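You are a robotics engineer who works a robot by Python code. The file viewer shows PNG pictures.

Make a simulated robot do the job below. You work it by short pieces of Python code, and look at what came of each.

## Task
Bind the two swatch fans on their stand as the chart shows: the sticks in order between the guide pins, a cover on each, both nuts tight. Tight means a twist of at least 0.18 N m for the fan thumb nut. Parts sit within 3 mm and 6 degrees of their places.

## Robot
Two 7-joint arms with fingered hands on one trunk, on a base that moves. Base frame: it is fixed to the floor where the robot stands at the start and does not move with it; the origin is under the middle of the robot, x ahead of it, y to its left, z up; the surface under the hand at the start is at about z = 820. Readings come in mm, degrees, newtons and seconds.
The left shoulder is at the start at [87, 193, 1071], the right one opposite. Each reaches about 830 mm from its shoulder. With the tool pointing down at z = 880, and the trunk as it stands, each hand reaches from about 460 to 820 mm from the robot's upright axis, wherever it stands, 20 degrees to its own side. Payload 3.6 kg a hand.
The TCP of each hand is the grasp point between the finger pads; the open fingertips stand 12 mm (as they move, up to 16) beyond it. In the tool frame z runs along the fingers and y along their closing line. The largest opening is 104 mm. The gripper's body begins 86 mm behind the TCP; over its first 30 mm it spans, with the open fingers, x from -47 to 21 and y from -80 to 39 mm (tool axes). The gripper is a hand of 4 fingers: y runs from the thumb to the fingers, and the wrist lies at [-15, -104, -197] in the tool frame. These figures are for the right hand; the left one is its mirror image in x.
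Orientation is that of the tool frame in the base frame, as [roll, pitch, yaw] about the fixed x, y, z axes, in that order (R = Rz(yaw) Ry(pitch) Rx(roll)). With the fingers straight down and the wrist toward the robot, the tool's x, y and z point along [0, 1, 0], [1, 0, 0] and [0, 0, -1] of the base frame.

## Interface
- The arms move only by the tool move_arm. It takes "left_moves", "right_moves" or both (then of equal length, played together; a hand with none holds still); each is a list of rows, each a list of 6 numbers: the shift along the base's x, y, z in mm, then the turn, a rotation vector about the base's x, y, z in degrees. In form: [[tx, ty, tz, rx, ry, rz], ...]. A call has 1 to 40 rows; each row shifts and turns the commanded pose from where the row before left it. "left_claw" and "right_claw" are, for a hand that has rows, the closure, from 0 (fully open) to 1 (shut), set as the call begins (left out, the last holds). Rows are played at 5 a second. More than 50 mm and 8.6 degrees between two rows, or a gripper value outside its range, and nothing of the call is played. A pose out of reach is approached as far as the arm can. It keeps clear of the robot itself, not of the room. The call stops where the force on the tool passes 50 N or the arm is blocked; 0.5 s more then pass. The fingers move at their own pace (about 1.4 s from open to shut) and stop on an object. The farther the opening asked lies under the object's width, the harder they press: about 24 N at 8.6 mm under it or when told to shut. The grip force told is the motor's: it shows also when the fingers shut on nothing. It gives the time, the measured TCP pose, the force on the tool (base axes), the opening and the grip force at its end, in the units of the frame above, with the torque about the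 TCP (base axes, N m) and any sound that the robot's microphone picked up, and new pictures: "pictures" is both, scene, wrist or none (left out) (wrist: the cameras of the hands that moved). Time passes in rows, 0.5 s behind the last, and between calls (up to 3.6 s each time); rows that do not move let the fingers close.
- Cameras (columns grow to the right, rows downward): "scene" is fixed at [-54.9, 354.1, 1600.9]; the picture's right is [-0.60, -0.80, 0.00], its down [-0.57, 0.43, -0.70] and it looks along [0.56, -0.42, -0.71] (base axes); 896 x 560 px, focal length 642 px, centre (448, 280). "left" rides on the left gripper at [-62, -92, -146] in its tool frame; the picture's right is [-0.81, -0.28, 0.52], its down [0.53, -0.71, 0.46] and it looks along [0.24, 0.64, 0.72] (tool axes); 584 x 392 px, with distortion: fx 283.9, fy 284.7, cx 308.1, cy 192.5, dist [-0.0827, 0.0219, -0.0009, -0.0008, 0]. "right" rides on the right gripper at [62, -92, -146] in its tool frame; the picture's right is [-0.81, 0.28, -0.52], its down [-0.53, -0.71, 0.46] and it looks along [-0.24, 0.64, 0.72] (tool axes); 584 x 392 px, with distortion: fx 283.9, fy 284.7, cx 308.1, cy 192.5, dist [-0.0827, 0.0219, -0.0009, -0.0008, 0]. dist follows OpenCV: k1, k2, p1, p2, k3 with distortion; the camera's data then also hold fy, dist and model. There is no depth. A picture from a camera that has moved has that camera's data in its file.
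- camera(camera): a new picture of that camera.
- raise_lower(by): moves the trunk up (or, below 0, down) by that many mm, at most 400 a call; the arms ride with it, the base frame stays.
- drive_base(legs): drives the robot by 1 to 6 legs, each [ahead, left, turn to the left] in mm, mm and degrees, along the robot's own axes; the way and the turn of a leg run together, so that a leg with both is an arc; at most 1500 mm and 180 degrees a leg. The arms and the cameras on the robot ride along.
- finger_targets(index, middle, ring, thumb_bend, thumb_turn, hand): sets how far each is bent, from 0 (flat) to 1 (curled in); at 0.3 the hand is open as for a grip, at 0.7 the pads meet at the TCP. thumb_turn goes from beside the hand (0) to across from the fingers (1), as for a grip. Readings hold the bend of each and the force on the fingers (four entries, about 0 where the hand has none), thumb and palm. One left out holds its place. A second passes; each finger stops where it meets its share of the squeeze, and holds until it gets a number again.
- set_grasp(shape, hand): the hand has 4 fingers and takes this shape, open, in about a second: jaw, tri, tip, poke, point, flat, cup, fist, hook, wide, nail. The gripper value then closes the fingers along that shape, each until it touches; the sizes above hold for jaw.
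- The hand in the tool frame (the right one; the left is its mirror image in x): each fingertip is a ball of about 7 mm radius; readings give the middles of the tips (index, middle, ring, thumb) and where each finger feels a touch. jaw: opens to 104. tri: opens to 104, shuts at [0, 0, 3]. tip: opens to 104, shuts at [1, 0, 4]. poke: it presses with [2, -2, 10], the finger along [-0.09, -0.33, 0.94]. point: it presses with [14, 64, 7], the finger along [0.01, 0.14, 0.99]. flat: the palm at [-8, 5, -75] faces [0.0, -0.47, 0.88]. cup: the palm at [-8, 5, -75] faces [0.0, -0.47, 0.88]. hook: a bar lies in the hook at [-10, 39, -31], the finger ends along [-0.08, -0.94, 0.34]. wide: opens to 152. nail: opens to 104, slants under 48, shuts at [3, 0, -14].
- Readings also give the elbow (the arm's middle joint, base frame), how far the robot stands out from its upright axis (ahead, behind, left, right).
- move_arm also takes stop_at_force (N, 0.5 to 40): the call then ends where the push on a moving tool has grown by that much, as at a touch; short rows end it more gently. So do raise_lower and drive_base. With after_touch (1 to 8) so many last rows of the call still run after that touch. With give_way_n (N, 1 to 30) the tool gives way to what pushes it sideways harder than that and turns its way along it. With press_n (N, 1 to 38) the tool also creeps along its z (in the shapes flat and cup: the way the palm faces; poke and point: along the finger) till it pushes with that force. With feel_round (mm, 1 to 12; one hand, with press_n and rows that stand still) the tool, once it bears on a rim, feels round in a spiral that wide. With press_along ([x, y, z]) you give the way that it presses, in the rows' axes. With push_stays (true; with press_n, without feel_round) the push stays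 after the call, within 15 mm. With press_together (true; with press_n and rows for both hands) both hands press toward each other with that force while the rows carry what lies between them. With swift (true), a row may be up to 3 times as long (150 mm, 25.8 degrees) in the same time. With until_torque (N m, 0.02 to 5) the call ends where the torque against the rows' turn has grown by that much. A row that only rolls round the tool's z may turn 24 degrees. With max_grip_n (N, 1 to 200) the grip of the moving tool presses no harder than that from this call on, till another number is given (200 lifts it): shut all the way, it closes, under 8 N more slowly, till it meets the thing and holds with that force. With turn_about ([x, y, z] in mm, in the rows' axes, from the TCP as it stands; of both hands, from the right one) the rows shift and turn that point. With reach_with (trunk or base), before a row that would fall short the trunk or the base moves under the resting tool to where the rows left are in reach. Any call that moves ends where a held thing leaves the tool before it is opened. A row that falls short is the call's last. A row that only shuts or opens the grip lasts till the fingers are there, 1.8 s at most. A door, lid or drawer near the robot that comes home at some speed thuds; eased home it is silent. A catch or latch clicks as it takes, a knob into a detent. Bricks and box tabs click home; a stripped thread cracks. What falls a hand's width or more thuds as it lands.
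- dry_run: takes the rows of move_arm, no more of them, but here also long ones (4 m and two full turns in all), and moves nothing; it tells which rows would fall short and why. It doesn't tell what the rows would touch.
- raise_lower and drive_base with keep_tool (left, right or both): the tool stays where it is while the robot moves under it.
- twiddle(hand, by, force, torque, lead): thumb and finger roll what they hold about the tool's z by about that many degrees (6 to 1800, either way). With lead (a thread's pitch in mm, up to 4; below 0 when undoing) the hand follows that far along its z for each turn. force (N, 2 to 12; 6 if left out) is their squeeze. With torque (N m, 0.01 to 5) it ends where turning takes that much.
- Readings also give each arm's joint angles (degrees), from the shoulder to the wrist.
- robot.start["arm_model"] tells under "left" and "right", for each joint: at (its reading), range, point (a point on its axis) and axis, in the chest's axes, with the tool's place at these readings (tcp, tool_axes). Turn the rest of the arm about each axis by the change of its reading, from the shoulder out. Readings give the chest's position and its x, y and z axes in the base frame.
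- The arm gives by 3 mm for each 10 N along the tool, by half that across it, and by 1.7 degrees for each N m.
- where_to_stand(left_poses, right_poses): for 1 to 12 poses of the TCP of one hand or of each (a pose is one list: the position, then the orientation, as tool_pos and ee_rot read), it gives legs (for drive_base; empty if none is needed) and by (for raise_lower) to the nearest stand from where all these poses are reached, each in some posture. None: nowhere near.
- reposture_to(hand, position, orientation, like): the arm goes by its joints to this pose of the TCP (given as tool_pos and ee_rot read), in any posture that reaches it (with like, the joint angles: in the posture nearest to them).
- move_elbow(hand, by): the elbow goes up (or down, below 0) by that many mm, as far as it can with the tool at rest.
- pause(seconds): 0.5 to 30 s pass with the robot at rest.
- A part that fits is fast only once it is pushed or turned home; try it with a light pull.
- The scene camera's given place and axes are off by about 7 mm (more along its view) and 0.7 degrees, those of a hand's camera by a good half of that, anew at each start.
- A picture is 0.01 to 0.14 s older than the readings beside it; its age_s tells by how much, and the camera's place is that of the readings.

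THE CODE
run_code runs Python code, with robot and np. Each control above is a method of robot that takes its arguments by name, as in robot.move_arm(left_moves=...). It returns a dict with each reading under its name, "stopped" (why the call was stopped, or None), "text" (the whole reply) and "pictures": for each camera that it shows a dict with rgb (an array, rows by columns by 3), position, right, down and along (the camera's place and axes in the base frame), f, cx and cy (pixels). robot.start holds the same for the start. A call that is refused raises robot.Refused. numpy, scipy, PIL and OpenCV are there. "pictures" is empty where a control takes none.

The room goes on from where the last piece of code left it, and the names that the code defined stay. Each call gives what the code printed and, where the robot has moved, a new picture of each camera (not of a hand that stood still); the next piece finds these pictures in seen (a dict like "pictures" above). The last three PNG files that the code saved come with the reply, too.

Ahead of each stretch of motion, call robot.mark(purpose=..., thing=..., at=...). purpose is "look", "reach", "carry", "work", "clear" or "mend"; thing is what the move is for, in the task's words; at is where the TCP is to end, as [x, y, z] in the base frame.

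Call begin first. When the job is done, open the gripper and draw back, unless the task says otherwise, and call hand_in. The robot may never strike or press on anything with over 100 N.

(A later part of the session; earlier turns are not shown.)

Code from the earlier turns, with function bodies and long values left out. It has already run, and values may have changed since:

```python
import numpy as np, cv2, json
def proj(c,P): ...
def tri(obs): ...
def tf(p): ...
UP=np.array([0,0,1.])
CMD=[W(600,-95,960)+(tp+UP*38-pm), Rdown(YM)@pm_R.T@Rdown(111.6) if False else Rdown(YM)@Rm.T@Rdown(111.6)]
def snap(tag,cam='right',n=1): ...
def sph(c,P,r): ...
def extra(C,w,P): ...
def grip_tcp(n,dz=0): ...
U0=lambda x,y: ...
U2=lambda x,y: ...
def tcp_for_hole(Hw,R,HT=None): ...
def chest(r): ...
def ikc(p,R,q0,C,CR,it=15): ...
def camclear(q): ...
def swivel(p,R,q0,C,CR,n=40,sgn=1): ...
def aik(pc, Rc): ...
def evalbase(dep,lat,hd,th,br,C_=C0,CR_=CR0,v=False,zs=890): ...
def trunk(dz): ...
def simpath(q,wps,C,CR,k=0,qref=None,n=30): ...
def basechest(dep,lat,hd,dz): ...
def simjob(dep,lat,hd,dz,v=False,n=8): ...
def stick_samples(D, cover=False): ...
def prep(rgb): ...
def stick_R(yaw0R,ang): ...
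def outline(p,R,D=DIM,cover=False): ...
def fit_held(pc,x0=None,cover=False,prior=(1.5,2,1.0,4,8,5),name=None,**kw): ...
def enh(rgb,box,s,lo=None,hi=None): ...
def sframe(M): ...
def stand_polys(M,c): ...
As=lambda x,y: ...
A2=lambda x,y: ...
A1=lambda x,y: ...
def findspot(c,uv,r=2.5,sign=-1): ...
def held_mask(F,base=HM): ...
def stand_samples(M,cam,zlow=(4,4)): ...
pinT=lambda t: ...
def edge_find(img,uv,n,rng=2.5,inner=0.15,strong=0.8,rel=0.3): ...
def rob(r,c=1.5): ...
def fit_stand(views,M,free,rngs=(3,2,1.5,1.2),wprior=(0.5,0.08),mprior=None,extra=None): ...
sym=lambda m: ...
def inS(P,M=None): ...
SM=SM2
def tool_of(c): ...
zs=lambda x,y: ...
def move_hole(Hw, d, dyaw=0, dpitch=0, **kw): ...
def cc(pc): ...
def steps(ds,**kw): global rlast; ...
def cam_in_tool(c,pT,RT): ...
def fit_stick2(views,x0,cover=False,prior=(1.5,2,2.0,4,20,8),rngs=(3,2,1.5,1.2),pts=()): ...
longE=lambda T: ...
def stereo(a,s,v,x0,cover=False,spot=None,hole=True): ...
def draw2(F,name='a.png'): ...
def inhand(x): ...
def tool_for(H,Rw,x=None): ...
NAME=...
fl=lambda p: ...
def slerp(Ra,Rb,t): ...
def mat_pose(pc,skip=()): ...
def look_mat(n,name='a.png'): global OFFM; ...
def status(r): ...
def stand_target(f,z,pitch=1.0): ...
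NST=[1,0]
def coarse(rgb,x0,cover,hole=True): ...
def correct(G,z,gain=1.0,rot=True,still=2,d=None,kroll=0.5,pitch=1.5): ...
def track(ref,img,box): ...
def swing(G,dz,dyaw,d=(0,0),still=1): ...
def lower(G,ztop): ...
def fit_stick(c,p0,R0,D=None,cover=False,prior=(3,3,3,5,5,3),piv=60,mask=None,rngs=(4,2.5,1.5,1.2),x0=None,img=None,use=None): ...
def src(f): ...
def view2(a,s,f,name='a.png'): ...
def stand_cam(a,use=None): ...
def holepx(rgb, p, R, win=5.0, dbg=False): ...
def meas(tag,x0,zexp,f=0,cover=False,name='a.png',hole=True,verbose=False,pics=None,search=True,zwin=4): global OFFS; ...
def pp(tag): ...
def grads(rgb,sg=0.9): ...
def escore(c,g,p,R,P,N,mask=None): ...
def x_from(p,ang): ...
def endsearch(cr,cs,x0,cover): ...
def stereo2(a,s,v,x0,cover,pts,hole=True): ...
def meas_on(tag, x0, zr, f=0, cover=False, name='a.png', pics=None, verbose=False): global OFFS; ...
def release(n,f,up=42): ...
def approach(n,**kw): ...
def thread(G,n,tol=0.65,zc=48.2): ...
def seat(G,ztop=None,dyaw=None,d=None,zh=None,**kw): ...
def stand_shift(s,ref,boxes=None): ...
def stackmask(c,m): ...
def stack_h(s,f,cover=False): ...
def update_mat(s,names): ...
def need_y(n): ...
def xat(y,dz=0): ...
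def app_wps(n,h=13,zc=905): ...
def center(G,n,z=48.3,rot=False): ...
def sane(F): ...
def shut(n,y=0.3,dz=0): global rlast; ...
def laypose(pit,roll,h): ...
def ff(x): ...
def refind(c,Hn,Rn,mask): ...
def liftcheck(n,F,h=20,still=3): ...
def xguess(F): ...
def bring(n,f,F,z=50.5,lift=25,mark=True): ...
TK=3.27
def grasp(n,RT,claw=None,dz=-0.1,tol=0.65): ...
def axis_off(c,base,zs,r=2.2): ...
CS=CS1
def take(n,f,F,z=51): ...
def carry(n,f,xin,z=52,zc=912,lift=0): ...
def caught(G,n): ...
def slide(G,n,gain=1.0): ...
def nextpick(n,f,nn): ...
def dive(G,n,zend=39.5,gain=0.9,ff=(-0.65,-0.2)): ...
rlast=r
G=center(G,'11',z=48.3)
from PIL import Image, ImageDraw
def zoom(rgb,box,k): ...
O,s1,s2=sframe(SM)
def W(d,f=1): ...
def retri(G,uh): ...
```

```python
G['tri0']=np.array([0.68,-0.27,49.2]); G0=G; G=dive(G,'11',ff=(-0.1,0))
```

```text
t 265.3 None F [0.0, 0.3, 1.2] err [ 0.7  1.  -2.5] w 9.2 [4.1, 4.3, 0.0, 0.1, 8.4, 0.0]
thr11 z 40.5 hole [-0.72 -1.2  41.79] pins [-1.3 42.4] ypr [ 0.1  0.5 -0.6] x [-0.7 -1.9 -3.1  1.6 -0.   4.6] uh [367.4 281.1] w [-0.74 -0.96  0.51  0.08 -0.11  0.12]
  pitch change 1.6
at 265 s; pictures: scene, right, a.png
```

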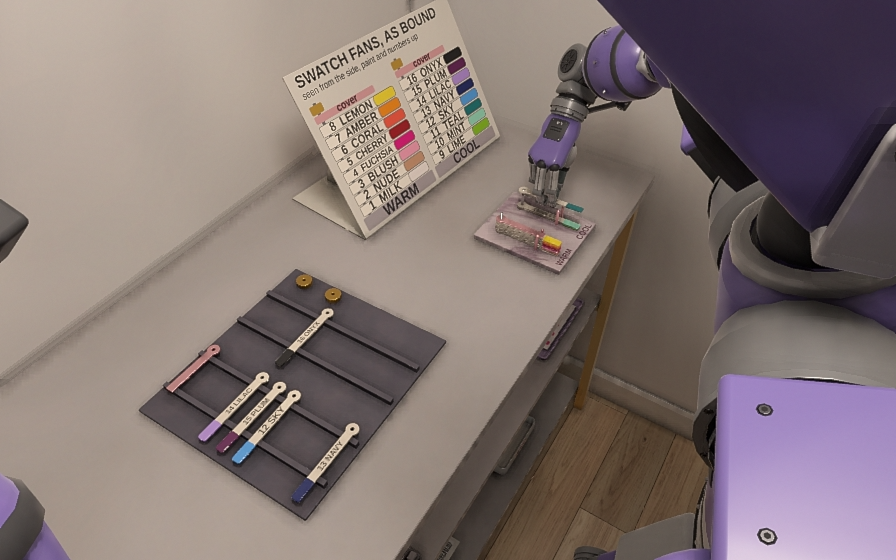

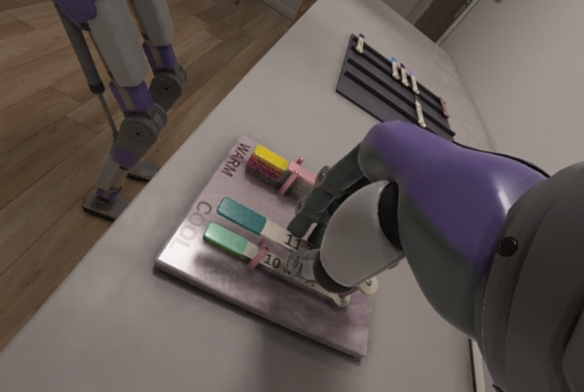

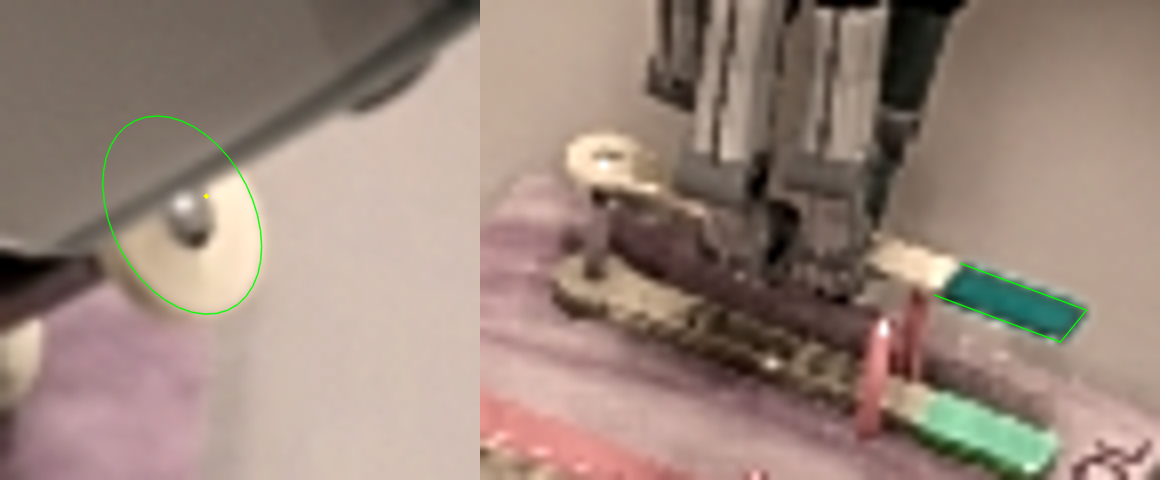

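```python
a,s=seat(G,ztop=max(15.5,NST[1]*TK+7))
```

```text
t 267.1 None q [57.3, 73.0, -76.9, 34.6, 147.8, -86.8, -129.3] F [0.5, -0.4, -1.1] w 9.2 [4.1, 4.2, 0.1, 0.1, 8.4, 0.0] err [-0.7  0.9 -1. ]
  dyaw -0.64 dz 26.8 [[8.5, 10.6, 3.7], [-8.4, 11.2, 3.5], [-25.7, -4.0, -66.4], [-0.8, -11.2, 2.8]] [[8.7, 6.2, 3.4], [-8.9, 5.6, 3.0], None, [-1.4, -5.8, 3.1]]
at 267 s; pictures: scene, right, a.png
```

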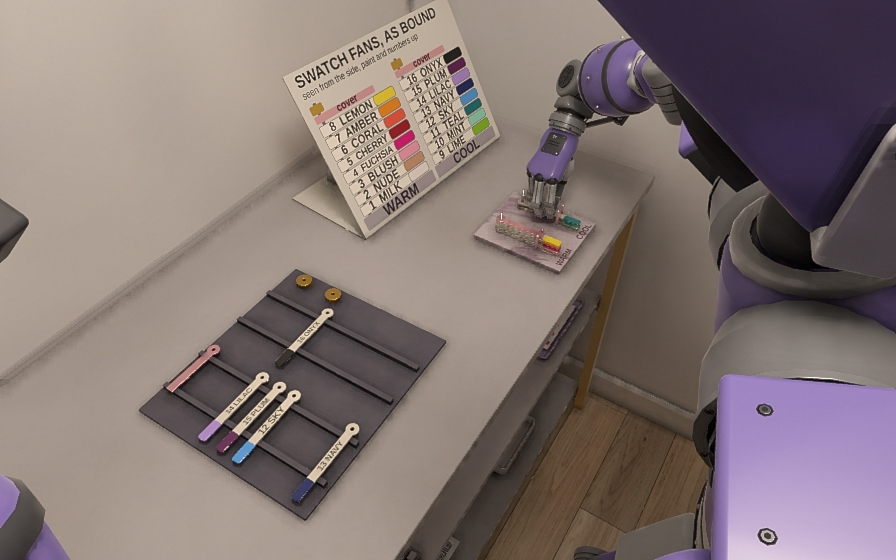

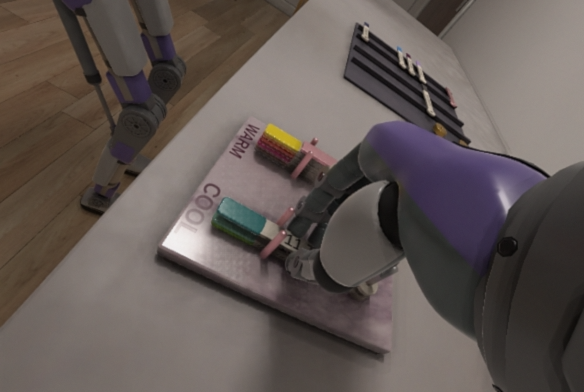

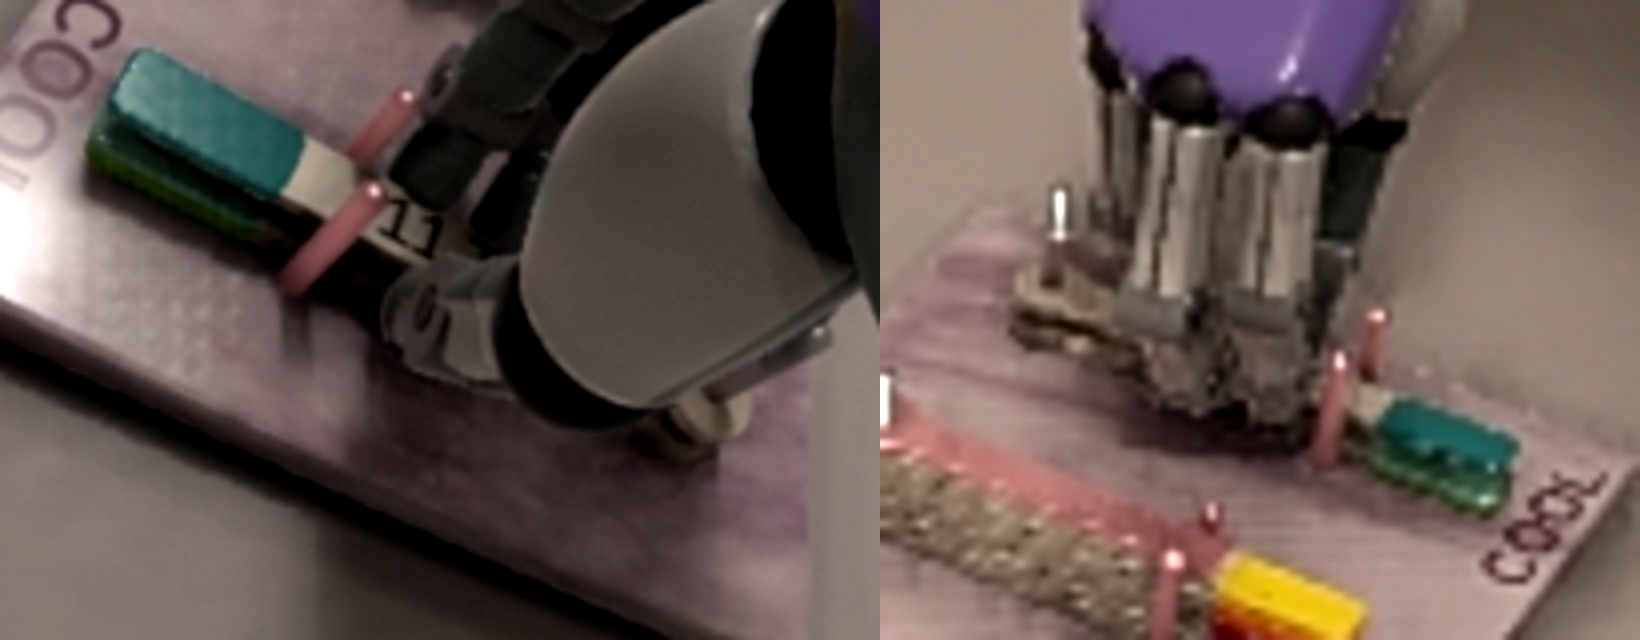

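```python
F,RT=nextpick('11',1,'12')
```

```text
t 269.1 None q [59.7, 81.6, -74.6, 47.0, 145.6, -86.0, -122.9] F [1.0, -0.2, 0.4] w 14.3 [0.1, 0.1, 0.0, 0.1, 0.0, 0.0] err [ 1.  -1.5 -1.4]
stack (array([ -0.83, -78.96,  10.51]), array([-100.78,  -80.47,    7.59]))
12 shift [0. 0. 0.] yaw -0.0 along m1 536.3
15 shift [ 0.1 -0.1  0. ] yaw -0.1 along m1 564.4
t 273.2 None q [64.0, 15.1, -68.4, 84.6, 10.2, -78.3, 76.8] F [-0.4, -1.0, -1.0] w 14.1 [0.0, 0.0, 0.1, 0.0, 0.0, 0.0] err [-2.   0.2 -2. ]
look 12 w [0. 0. 0. 0. 0. 0.] [] stick [ 0.12  1.25  0.01  0.17  0.01 -0.  ] rms 0.19 off [-2.02 -0.76 -2.15]
at 273 s; pictures: scene, right, c.png, a.png
```

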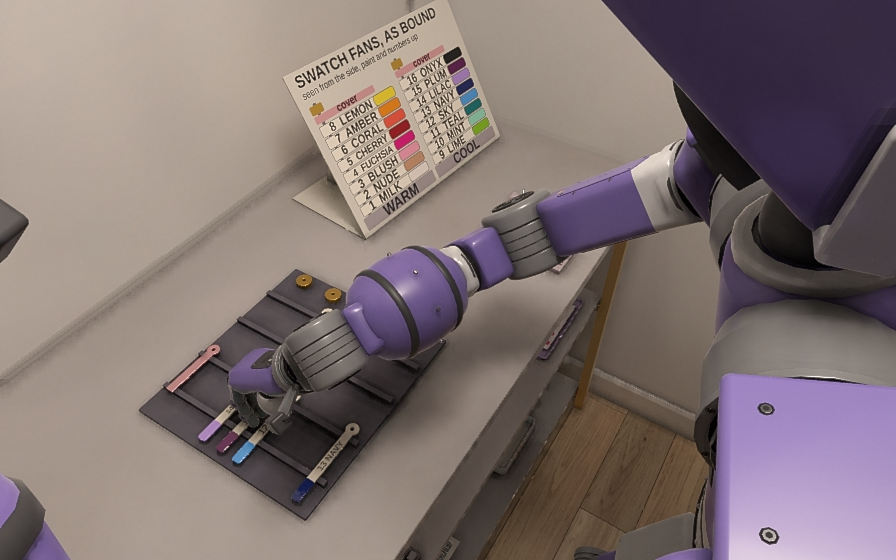

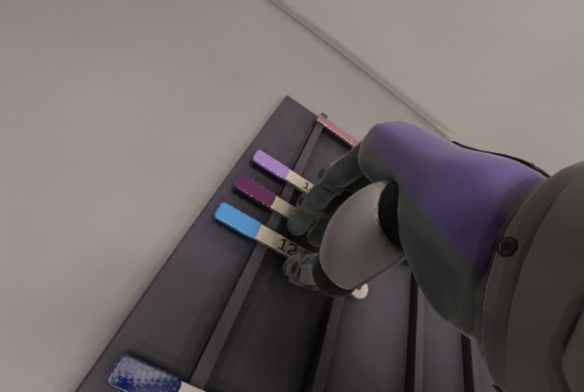

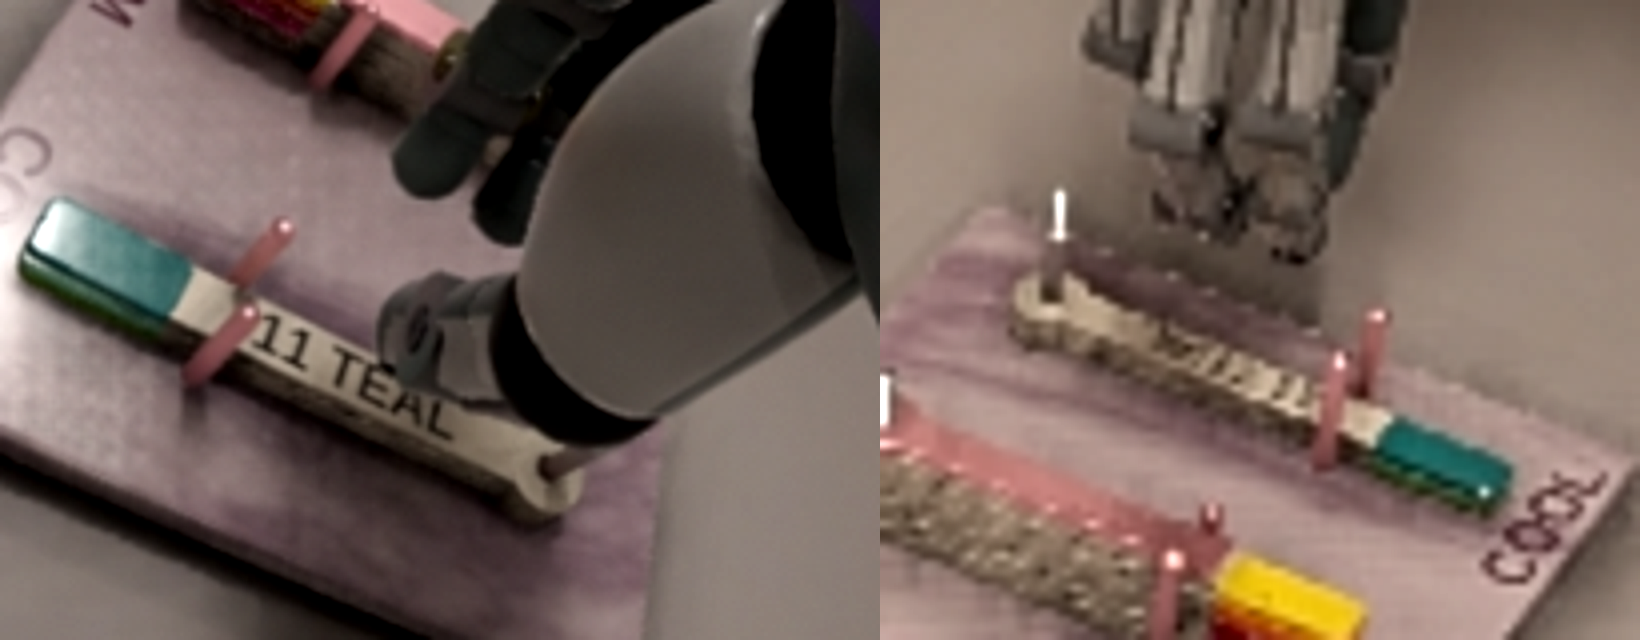

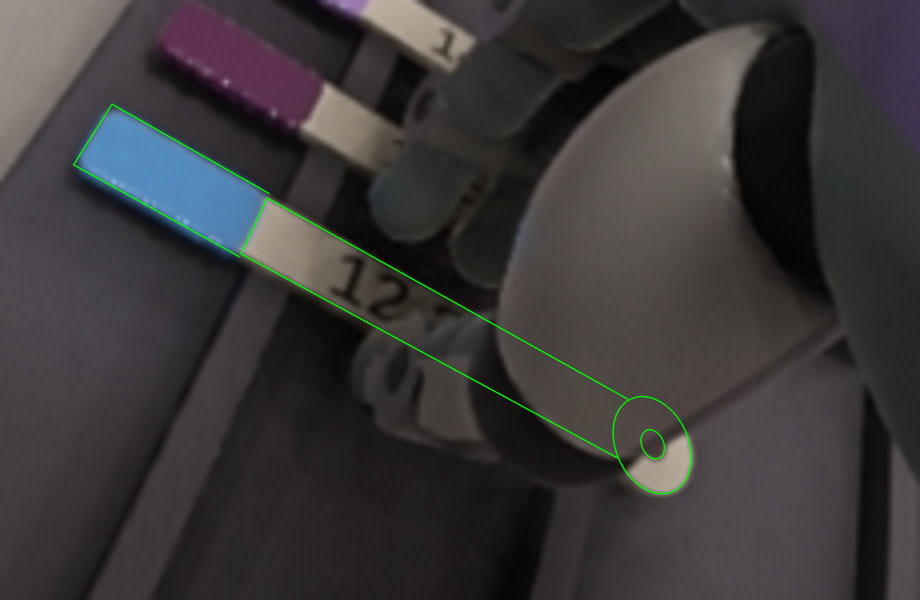

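```python
a,b,F=grasp('12',RT,dz=-0.2)
if sane(F): G=take('12',1,F,z=50.5)
```

```text
t 274.6 None q [63.6, 15.2, -70.0, 83.7, 9.7, -76.8, 78.3] F [0.8, -0.5, 0.1] w 14.1 [0.0, 0.2, 0.1, 0.0, 0.0, 0.1] err [-0.1 -0.9 -3. ]
need 7.2 None
  depth [ 0.4 -1.3  0.1  2.3 -0.3  2.8] 0.18 by pose -0.3 []
t 274.9 None q [63.6, 15.2, -70.0, 83.7, 9.7, -76.8, 78.3] F [0.9, 0.6, 0.7] w 14.1 [0.0, 0.3, 0.0, 0.1, 0.1, 0.0] err [-0.1 -0.9 -3.8]
  depth [ 0.4 -1.4  0.   2.3 -0.3  2.7] 0.18 by pose -0.2 []
t 275.5 None q [63.7, 15.2, -69.8, 83.7, 9.9, -76.9, 78.1] F [-0.8, 0.4, 0.2] w 14.1 [0.0, 0.0, 0.0, 0.0, 0.0, 0.0] err [ 0.2 -0.1 -1.7]
t 276.6 None q [63.7, 15.2, -69.8, 83.7, 9.9, -76.9, 78.1] F [0.1, 0.3, 0.8] w 9.3 [5.8, 5.8, 0.0, 0.0, 11.7, 0.0] err [ 0.3 -0.1 -1.7]
[[8.8, 12.1, 4.1], [-9.3, 12.2, 3.1], [-24.7, -7.2, -59.8], [0.1, -10.9, 3.3]] [[9.0, 6.0, 2.8], [-9.2, 7.3, 3.4], None, [0.0, -4.6, 3.3]] 12.3
at [ 0.4 -0.4 -1.6  2.1 -0.1  3.1] grip [ 0.6 -1.  -0.8  1.5  0.7  3.6] [368.4 280.6]
t 278.1 None q [64.8, 15.7, -68.6, 86.6, 11.1, -79.9, 77.0] F [-0.7, 0.4, 0.3] w 8.4 [3.5, 3.3, 0.1, 0.0, 6.9, 0.0] err [-0.2  0.2 -0.9]
[[8.4, 10.1, 3.5], [-8.9, 11.3, 4.2], [-25.5, -3.3, -66.6], [0.0, -11.0, 3.3]] [[8.4, 6.0, 3.1], [-8.7, 6.1, 4.9], None, [0.2, -5.6, 3.2]]
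lift [ 0.5 -0.6 -1.1  2.1 -1.2  2.7] [366.6 281.3] 0.22
t 282.2 None q [55.0, 78.7, -69.3, 44.1, 143.3, -86.0, -123.1] F [0.1, -0.3, 0.7] w 8.4 [2.8, 3.1, 0.1, 0.0, 6.2, 0.1] err [-1.   1.  -3.1]
[[8.4, 10.1, 3.5], [-8.1, 11.0, 4.0], [-25.5, -3.3, -66.6], [0.0, -11.0, 3.3]] [[7.9, 5.7, 4.8], [-9.6, 5.9, 3.0], None, [-0.5, -6.2, 2.6]]
hov12 hole [ 0.22  1.08 50.28] ('tri', [0.6, 1.48, 50.12], [-0.08, -0.09], 0.7) pins [ 2.2 47.7] ypr [-0.9 -1.9  1.1] x [-0.3 -2.  -4.9  1.4  2.9  5.6] uh [367.8 280.5] w [-0.67 -0.34 -0.25 -0.03 -0.07  0.05]
at 282 s; pictures: scene, right, b.png, c.png, a.png
```

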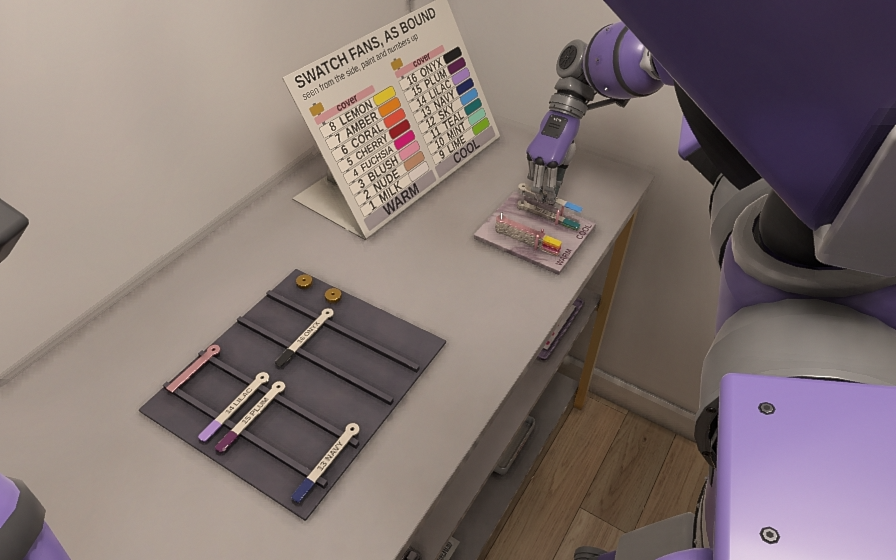

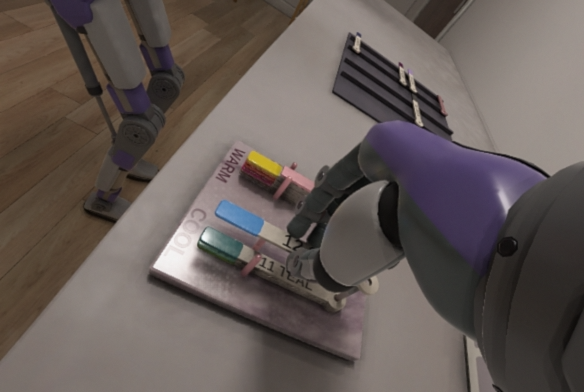

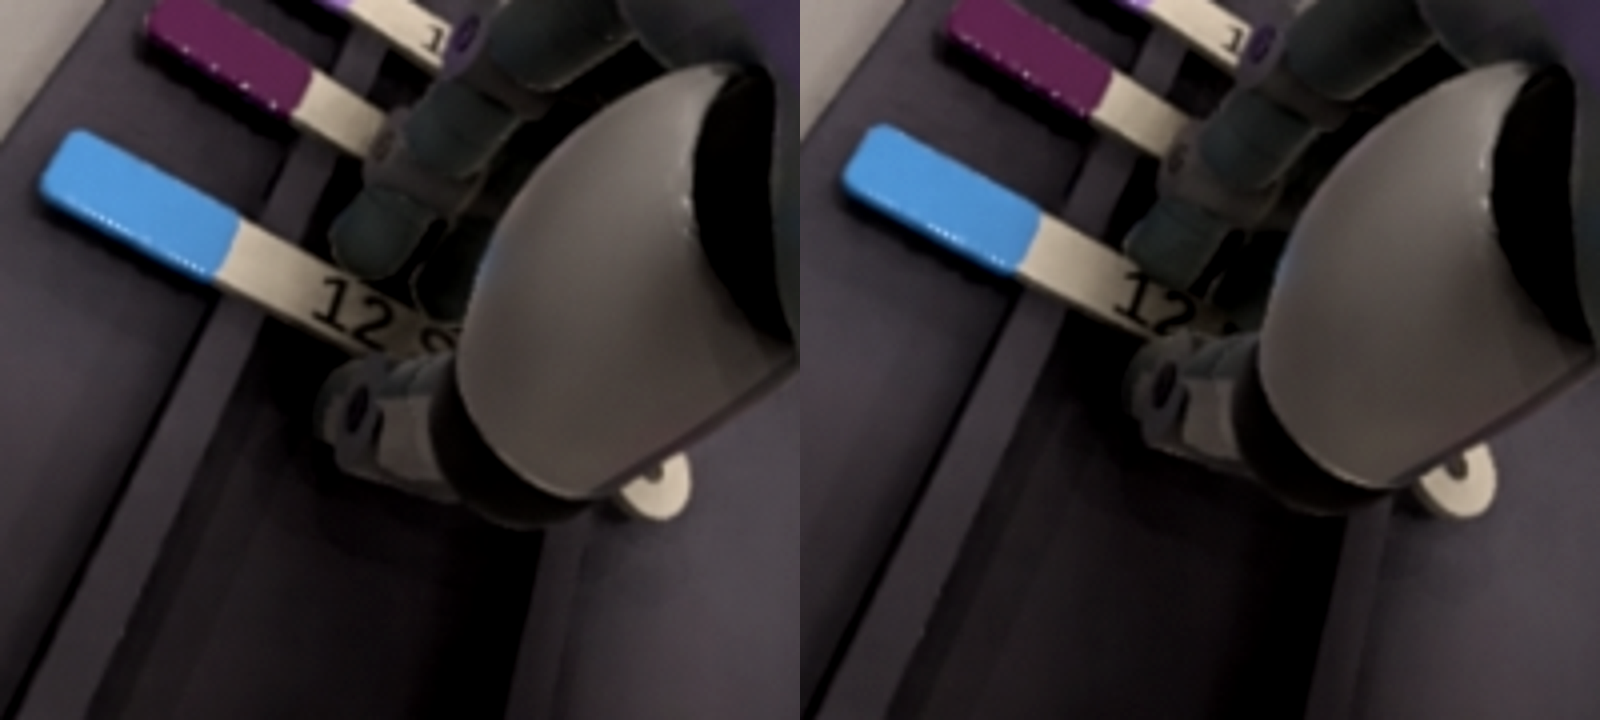

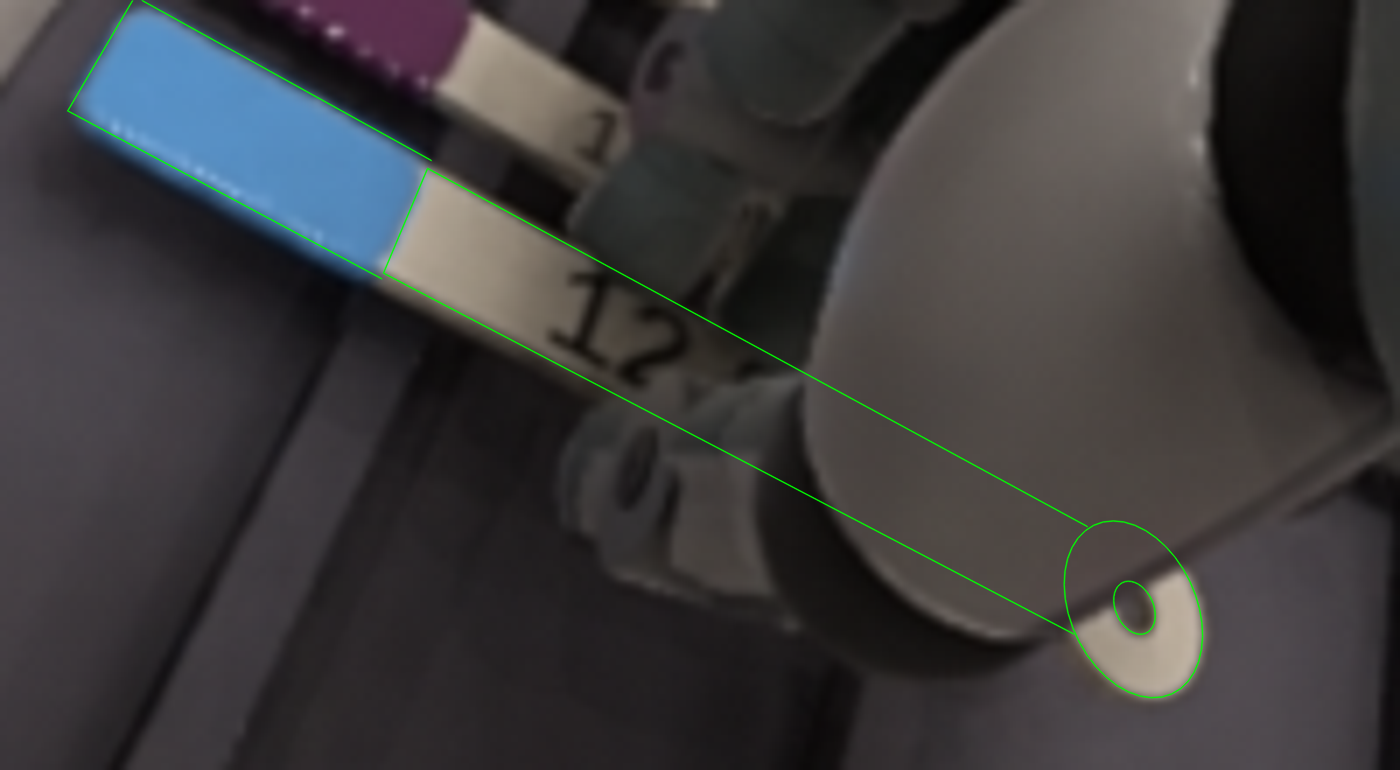

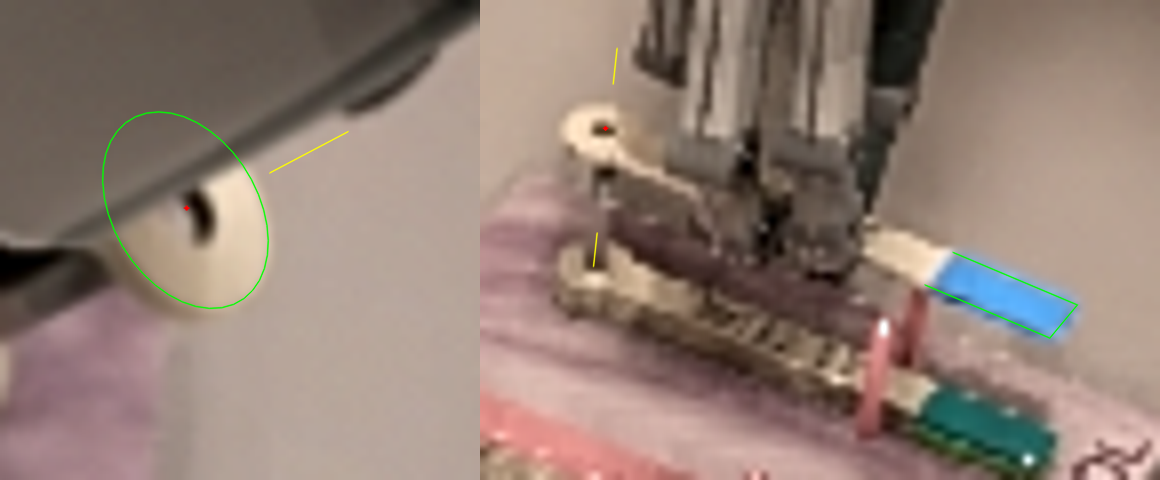

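```python
G['tri0']=np.array([0.7,1.2,49.9]); G0=G; G=dive(G,'12')
```

```text
t 283.7 None F [-0.5, -0.1, 1.0] err [ 0.6  0.4 -1.9] w 8.6 [3.1, 4.6, 0.0, 0.0, 8.1, 0.0]
thr12 z 47.75 hole [-1.66 -3.85 48.49] pins [ 0.6 35.3] ypr [-3.3 -9.9 11.8] x [-0.4 -1.6 -5.7 -0.4 11.1 16.4] uh [373.2 279.7] w [-0.53 -0.36  0.75 -0.01 -0.08  0.06]
  pitch change 8.2
at 284 s; pictures: scene, right, a.png
```

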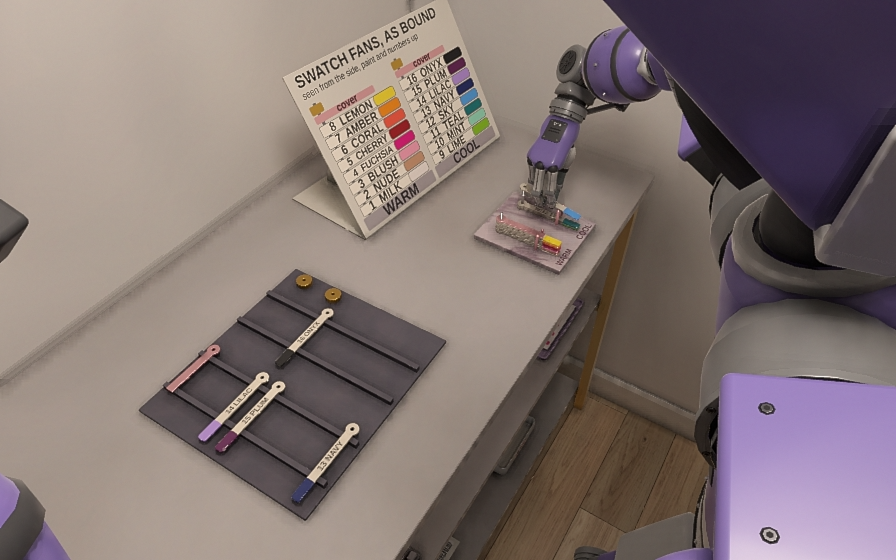

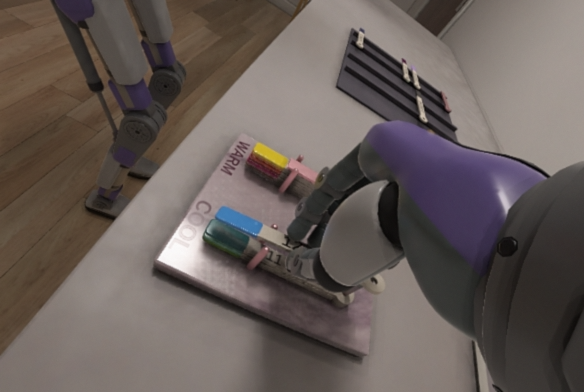

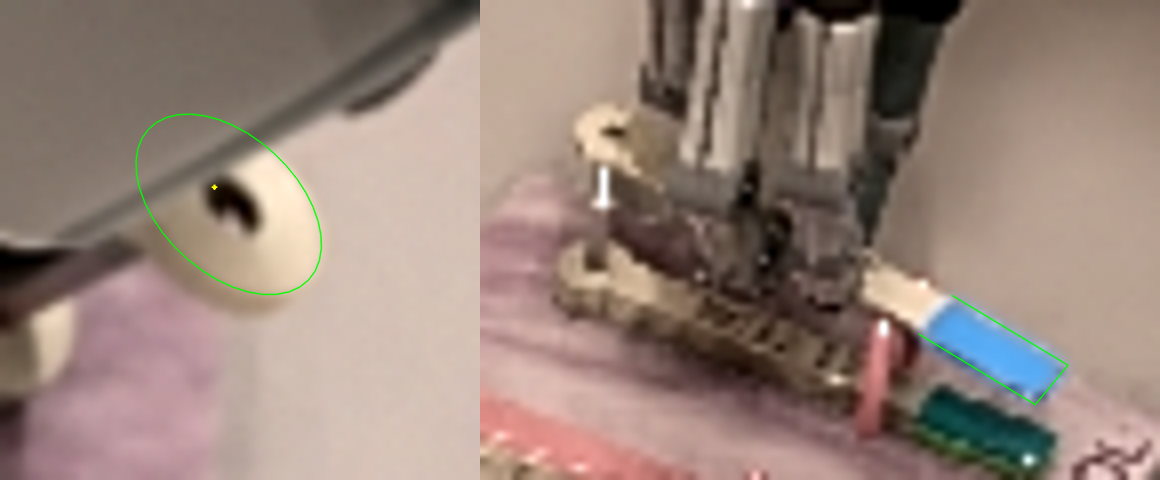

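```python
G=caught(G,'12')
print(rlast['right_fingertips'],rlast.get('right_touch'))
a=G['a']; s=G['s']
i1=zoom(a['c']['rgb'],(200,190,400,310),5); i2=zoom(s['c']['rgb'],(505,170,605,230),10)
im=Image.new('RGB',(2000,600)); im.paste(i1,(0,0)); im.paste(i2,(1000,0)); im.save('b.png')
```

```text
cg12 hole [-1.38 -2.91 47.44] ('tri', [-1.29, -2.77, 47.12], [-0.03, -0.04], 0.82) pins [ 0.8 35. ] ypr [-2.8 -9.3 11.1] x [-0.5 -1.7 -5.8  0.1 10.4 15.7] uh [372.8 279.4] w [-0.62 -0.08  0.47 -0.02 -0.1   0.08]
[[8.4, 10.1, 3.5], [-8.7, 10.2, 3.5], [-25.5, -3.3, -66.6], [0.0, -11.0, 3.3]] [[7.4, 5.4, 6.2], [-8.5, 5.3, 3.0], None, [0.1, -6.2, 3.5]]
at 284 s; pictures: a.png, b.png
```

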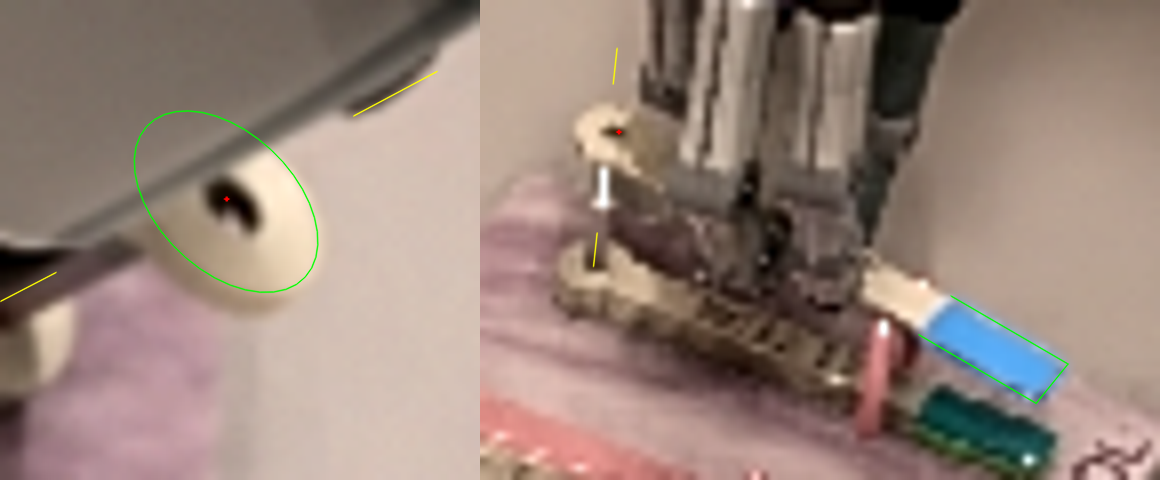

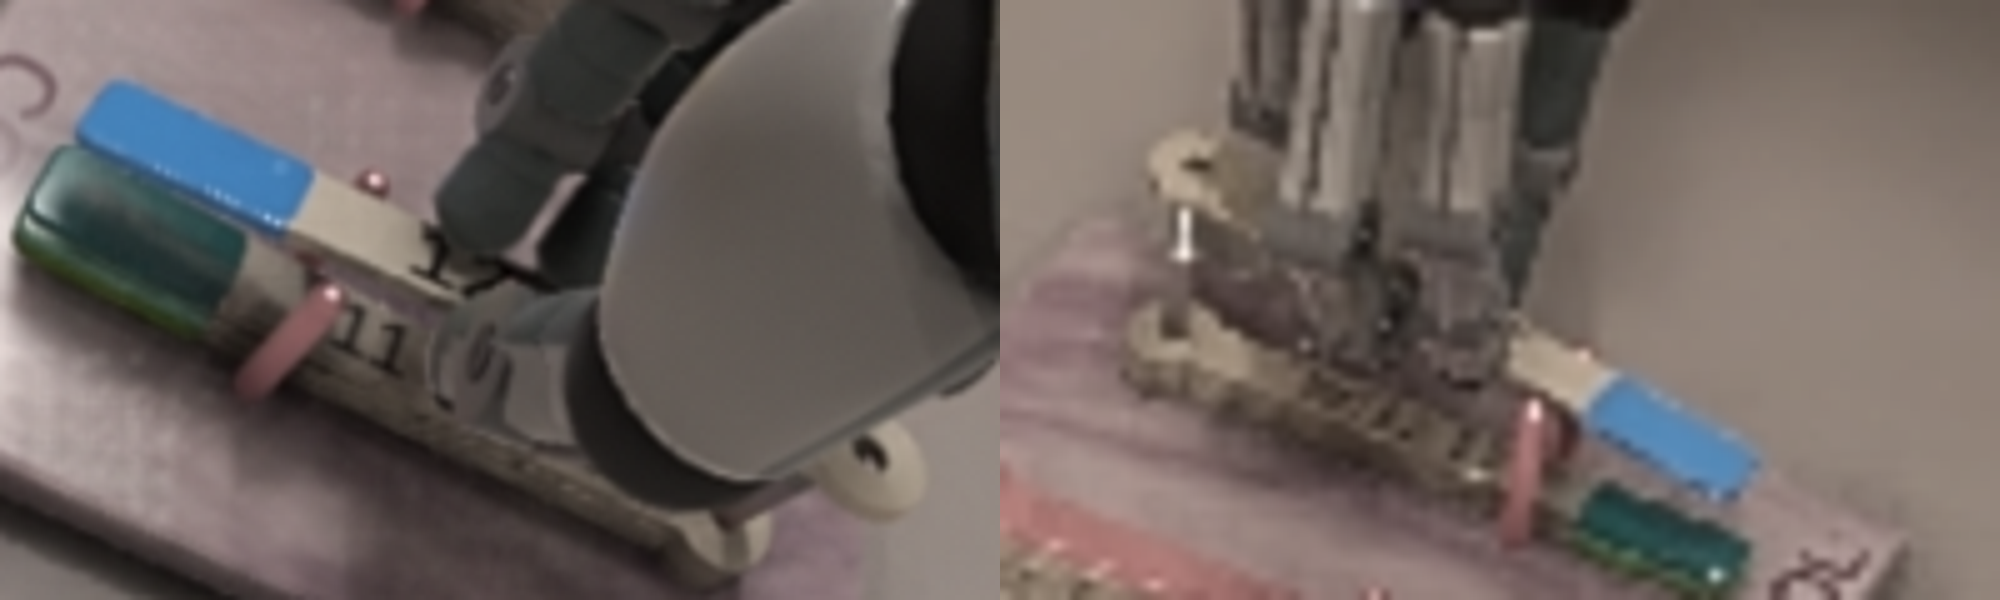

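```python
def hole_for(G,x):
    pT,RT_=tool_of(G['v']['cf']); 
    return pT,RT_
pT,RT_=tool_of(G['v']['cf']); print(np.round(inS(pT)+[0,79,0],2))
pT0,RT0=tool_of(G0['v']['cf']); print(np.round(inS(pT0)+[0,79,0],2))
print('free',np.round(inS(pT+RT_@G0['p'])+[0,79,0],2),'before',np.round(inS(pT0+RT0@G0['p'])+[0,79,0],2),'now',np.round(inS(pT+RT_@G['p'])+[0,79,0],2))
n_=G['Rw'][:,2]; print('normal',np.round([n_@s1,n_@s2,n_[2]],3))
```

```text
[-56.26  -2.22  44.9 ]
[-55.44  -0.18  54.49]
free [-0.61 -0.96 40.67] before [ 0.22  1.09 50.28] now [-1.38 -2.9  47.44]
normal [-0.149  0.202  0.968]
at 284 s; pictures: none, as the robot has not moved
```

```python
robot.mark(purpose='mend',thing=NAME['12'],at=fl(CMD[0]+UP*5))
steps([[0.1,0.3,1.5],[0.2,0.6,2.2],[0.2,0.5,1.5],[0,0,0]])
xg=(G['x']+G0['x'])/2
G1=G; G=meas('hov12b',xg,49,1,search=True,zwin=5)
```

```text
t 284.5 stopped in row 1 (right hand): the held thing left the tool; the commanded pose is now the measured one F [0.5, -0.1, -0.3] err [ 0.7 -0.9 -7.1] w 5.3 [0.0, 0.0, 0.1, 0.0, 0.1, 0.0]
Traceback (most recent call last):
  File "code205", line 4, in <module>
    G1=G; G=meas('hov12b',xg,49,1,search=True,zwin=5)
            ~~~~^^^^^^^^^^^^^^^^^^^^^^^^^^^^^^^^^^^^^
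  File "code74", line 14, in coarse
    x=np.array(x0)+[0,ty,0,dy,dp,0]; sc=score(x,ring)+score(x,~ring)-0.002*dp**2-0.0005*dy**2
                                                      ~~~~~^^^^^^^^^
  File "code74", line 7, in score
    ui=np.round(uv).astype(int); ok=HM[ui[:,1],ui[:,0]]==0; m=uv.astype(np.float32)[None]
                                    ~~^^^^^^^^^^^^^^^^^
IndexError: index 392 is out of bounds for axis 0 with size 392
at 284 s; pictures: scene, right
```

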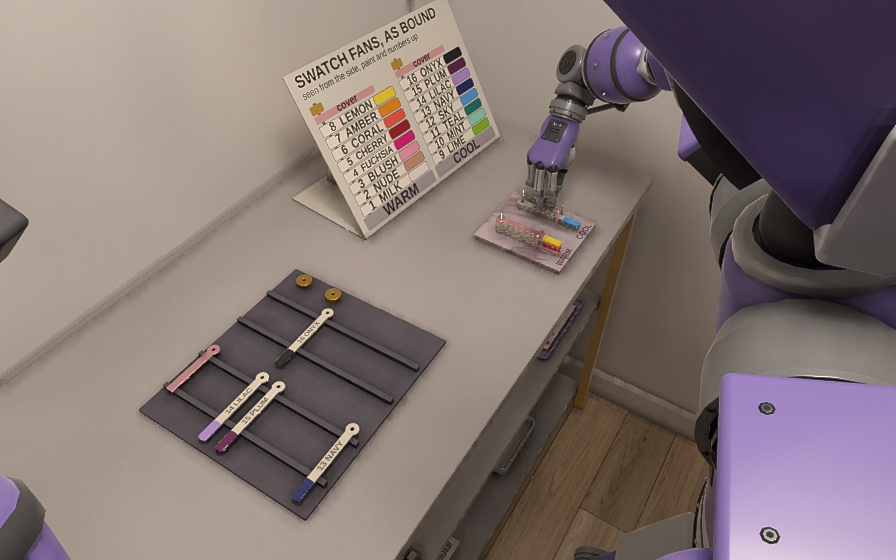

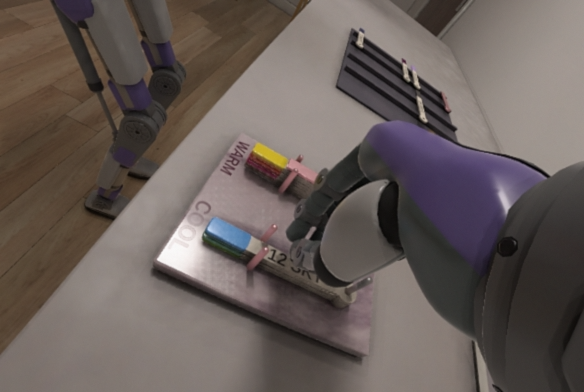

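```python
a=snap('fell12',n=4); s=snap('fell12','scene',n=4)
i1=zoom(a['c']['rgb'],(195,205,395,325),5); i2=zoom(s['c']['rgb'],(505,178,605,238),10)
im=Image.new('RGB',(2000,600)); im.paste(i1,(0,0)); im.paste(i2,(1000,0)); im.save('b.png')
i1=zoom(a['c']['rgb'],(315,270,385,320),14); i2=zoom(s['c']['rgb'],(510,186,545,216),24)
im=Image.new('RGB',(1820,720)); im.paste(i1,(0,0)); im.paste(i2,(980,0)); im=Image.fromarray(np.clip(np.array(im).astype(float)*1.4,0,255).astype(np.uint8)); im.save('a.png')
print(rlast['text'])
```

```text
t: 284.5
left_tool_pos: [232.7, 494.5, 1272.1]
left_ee_rot: [179.8, 0.0, 125.6]
left_ft_force: [0.0, 0.0, -0.1]
left_wrist_torque: [-0.02, -0.03, -0.01]
left_width: 103.5
left_grasp_force: 0.1
left_shape: jaw
left_bend: [0.3, 0.3, 0.3, 0.3, 0.97]
left_finger forces: [0.1, 0.0, 0.0, 0.1, 0.0, 0.1]
left_fingertips: [[-6.1, 57.8, 3.1], [11.1, 58.9, 4.1], [28.2, 60.5, 0.2], [-0.1, -59.1, 2.3]]
left_joint angles: [92.7, 50.1, -23.6, 101.5, 61.7, -114.5, 26.4]
left_elbow: [-27.6, 444.5, 1231.4]
right_tool_pos: [578.1, -334.8, 873.2]
right_ee_rot: [175.5, -4.1, -160.9]
right_ft_force: [0.5, -0.1, -0.3]
right_wrist_torque: [-0.01, 0.01, 0.02]
right_width: 5.3
right_grasp_force: 7.0
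right_shape: tri
right_bend: [0.7, 0.7, 0.98, 0.73, 1.0]
right_finger forces: [0.0, 0.0, 0.1, 0.0, 0.1, 0.0]
right_fingertips: [[7.7, 6.6, 3.4], [-9.4, 7.4, 2.4], [-25.7, -7.4, -59.3], [1.3, -3.1, 0.9]]
right_joint angles: [54.4, 77.1, -69.3, 41.6, 143.2, -86.3, -124.4]
right_elbow: [388.0, -383.6, 1190.0]
right joints allow a turn about the tool's z of: [30.0, -50.0]
trunk travel left (down, up): [-486.0, 50.0]
robot x, y, heading: [16.3, -47.5, 36.3]
stands out: [567.0, 260.0, 502.0, 746.0]
chest position: [34.9, -32.5, 1268.8]
chest axes: [[0.7722, 0.5565, -0.3065], [-0.5846, 0.8113, 0.0], [0.2486, 0.1792, 0.9519]]
stopped in row 1 (right hand): the held thing left the tool; the commanded pose is now the measured one
at 284 s; pictures: b.png, a.png
```

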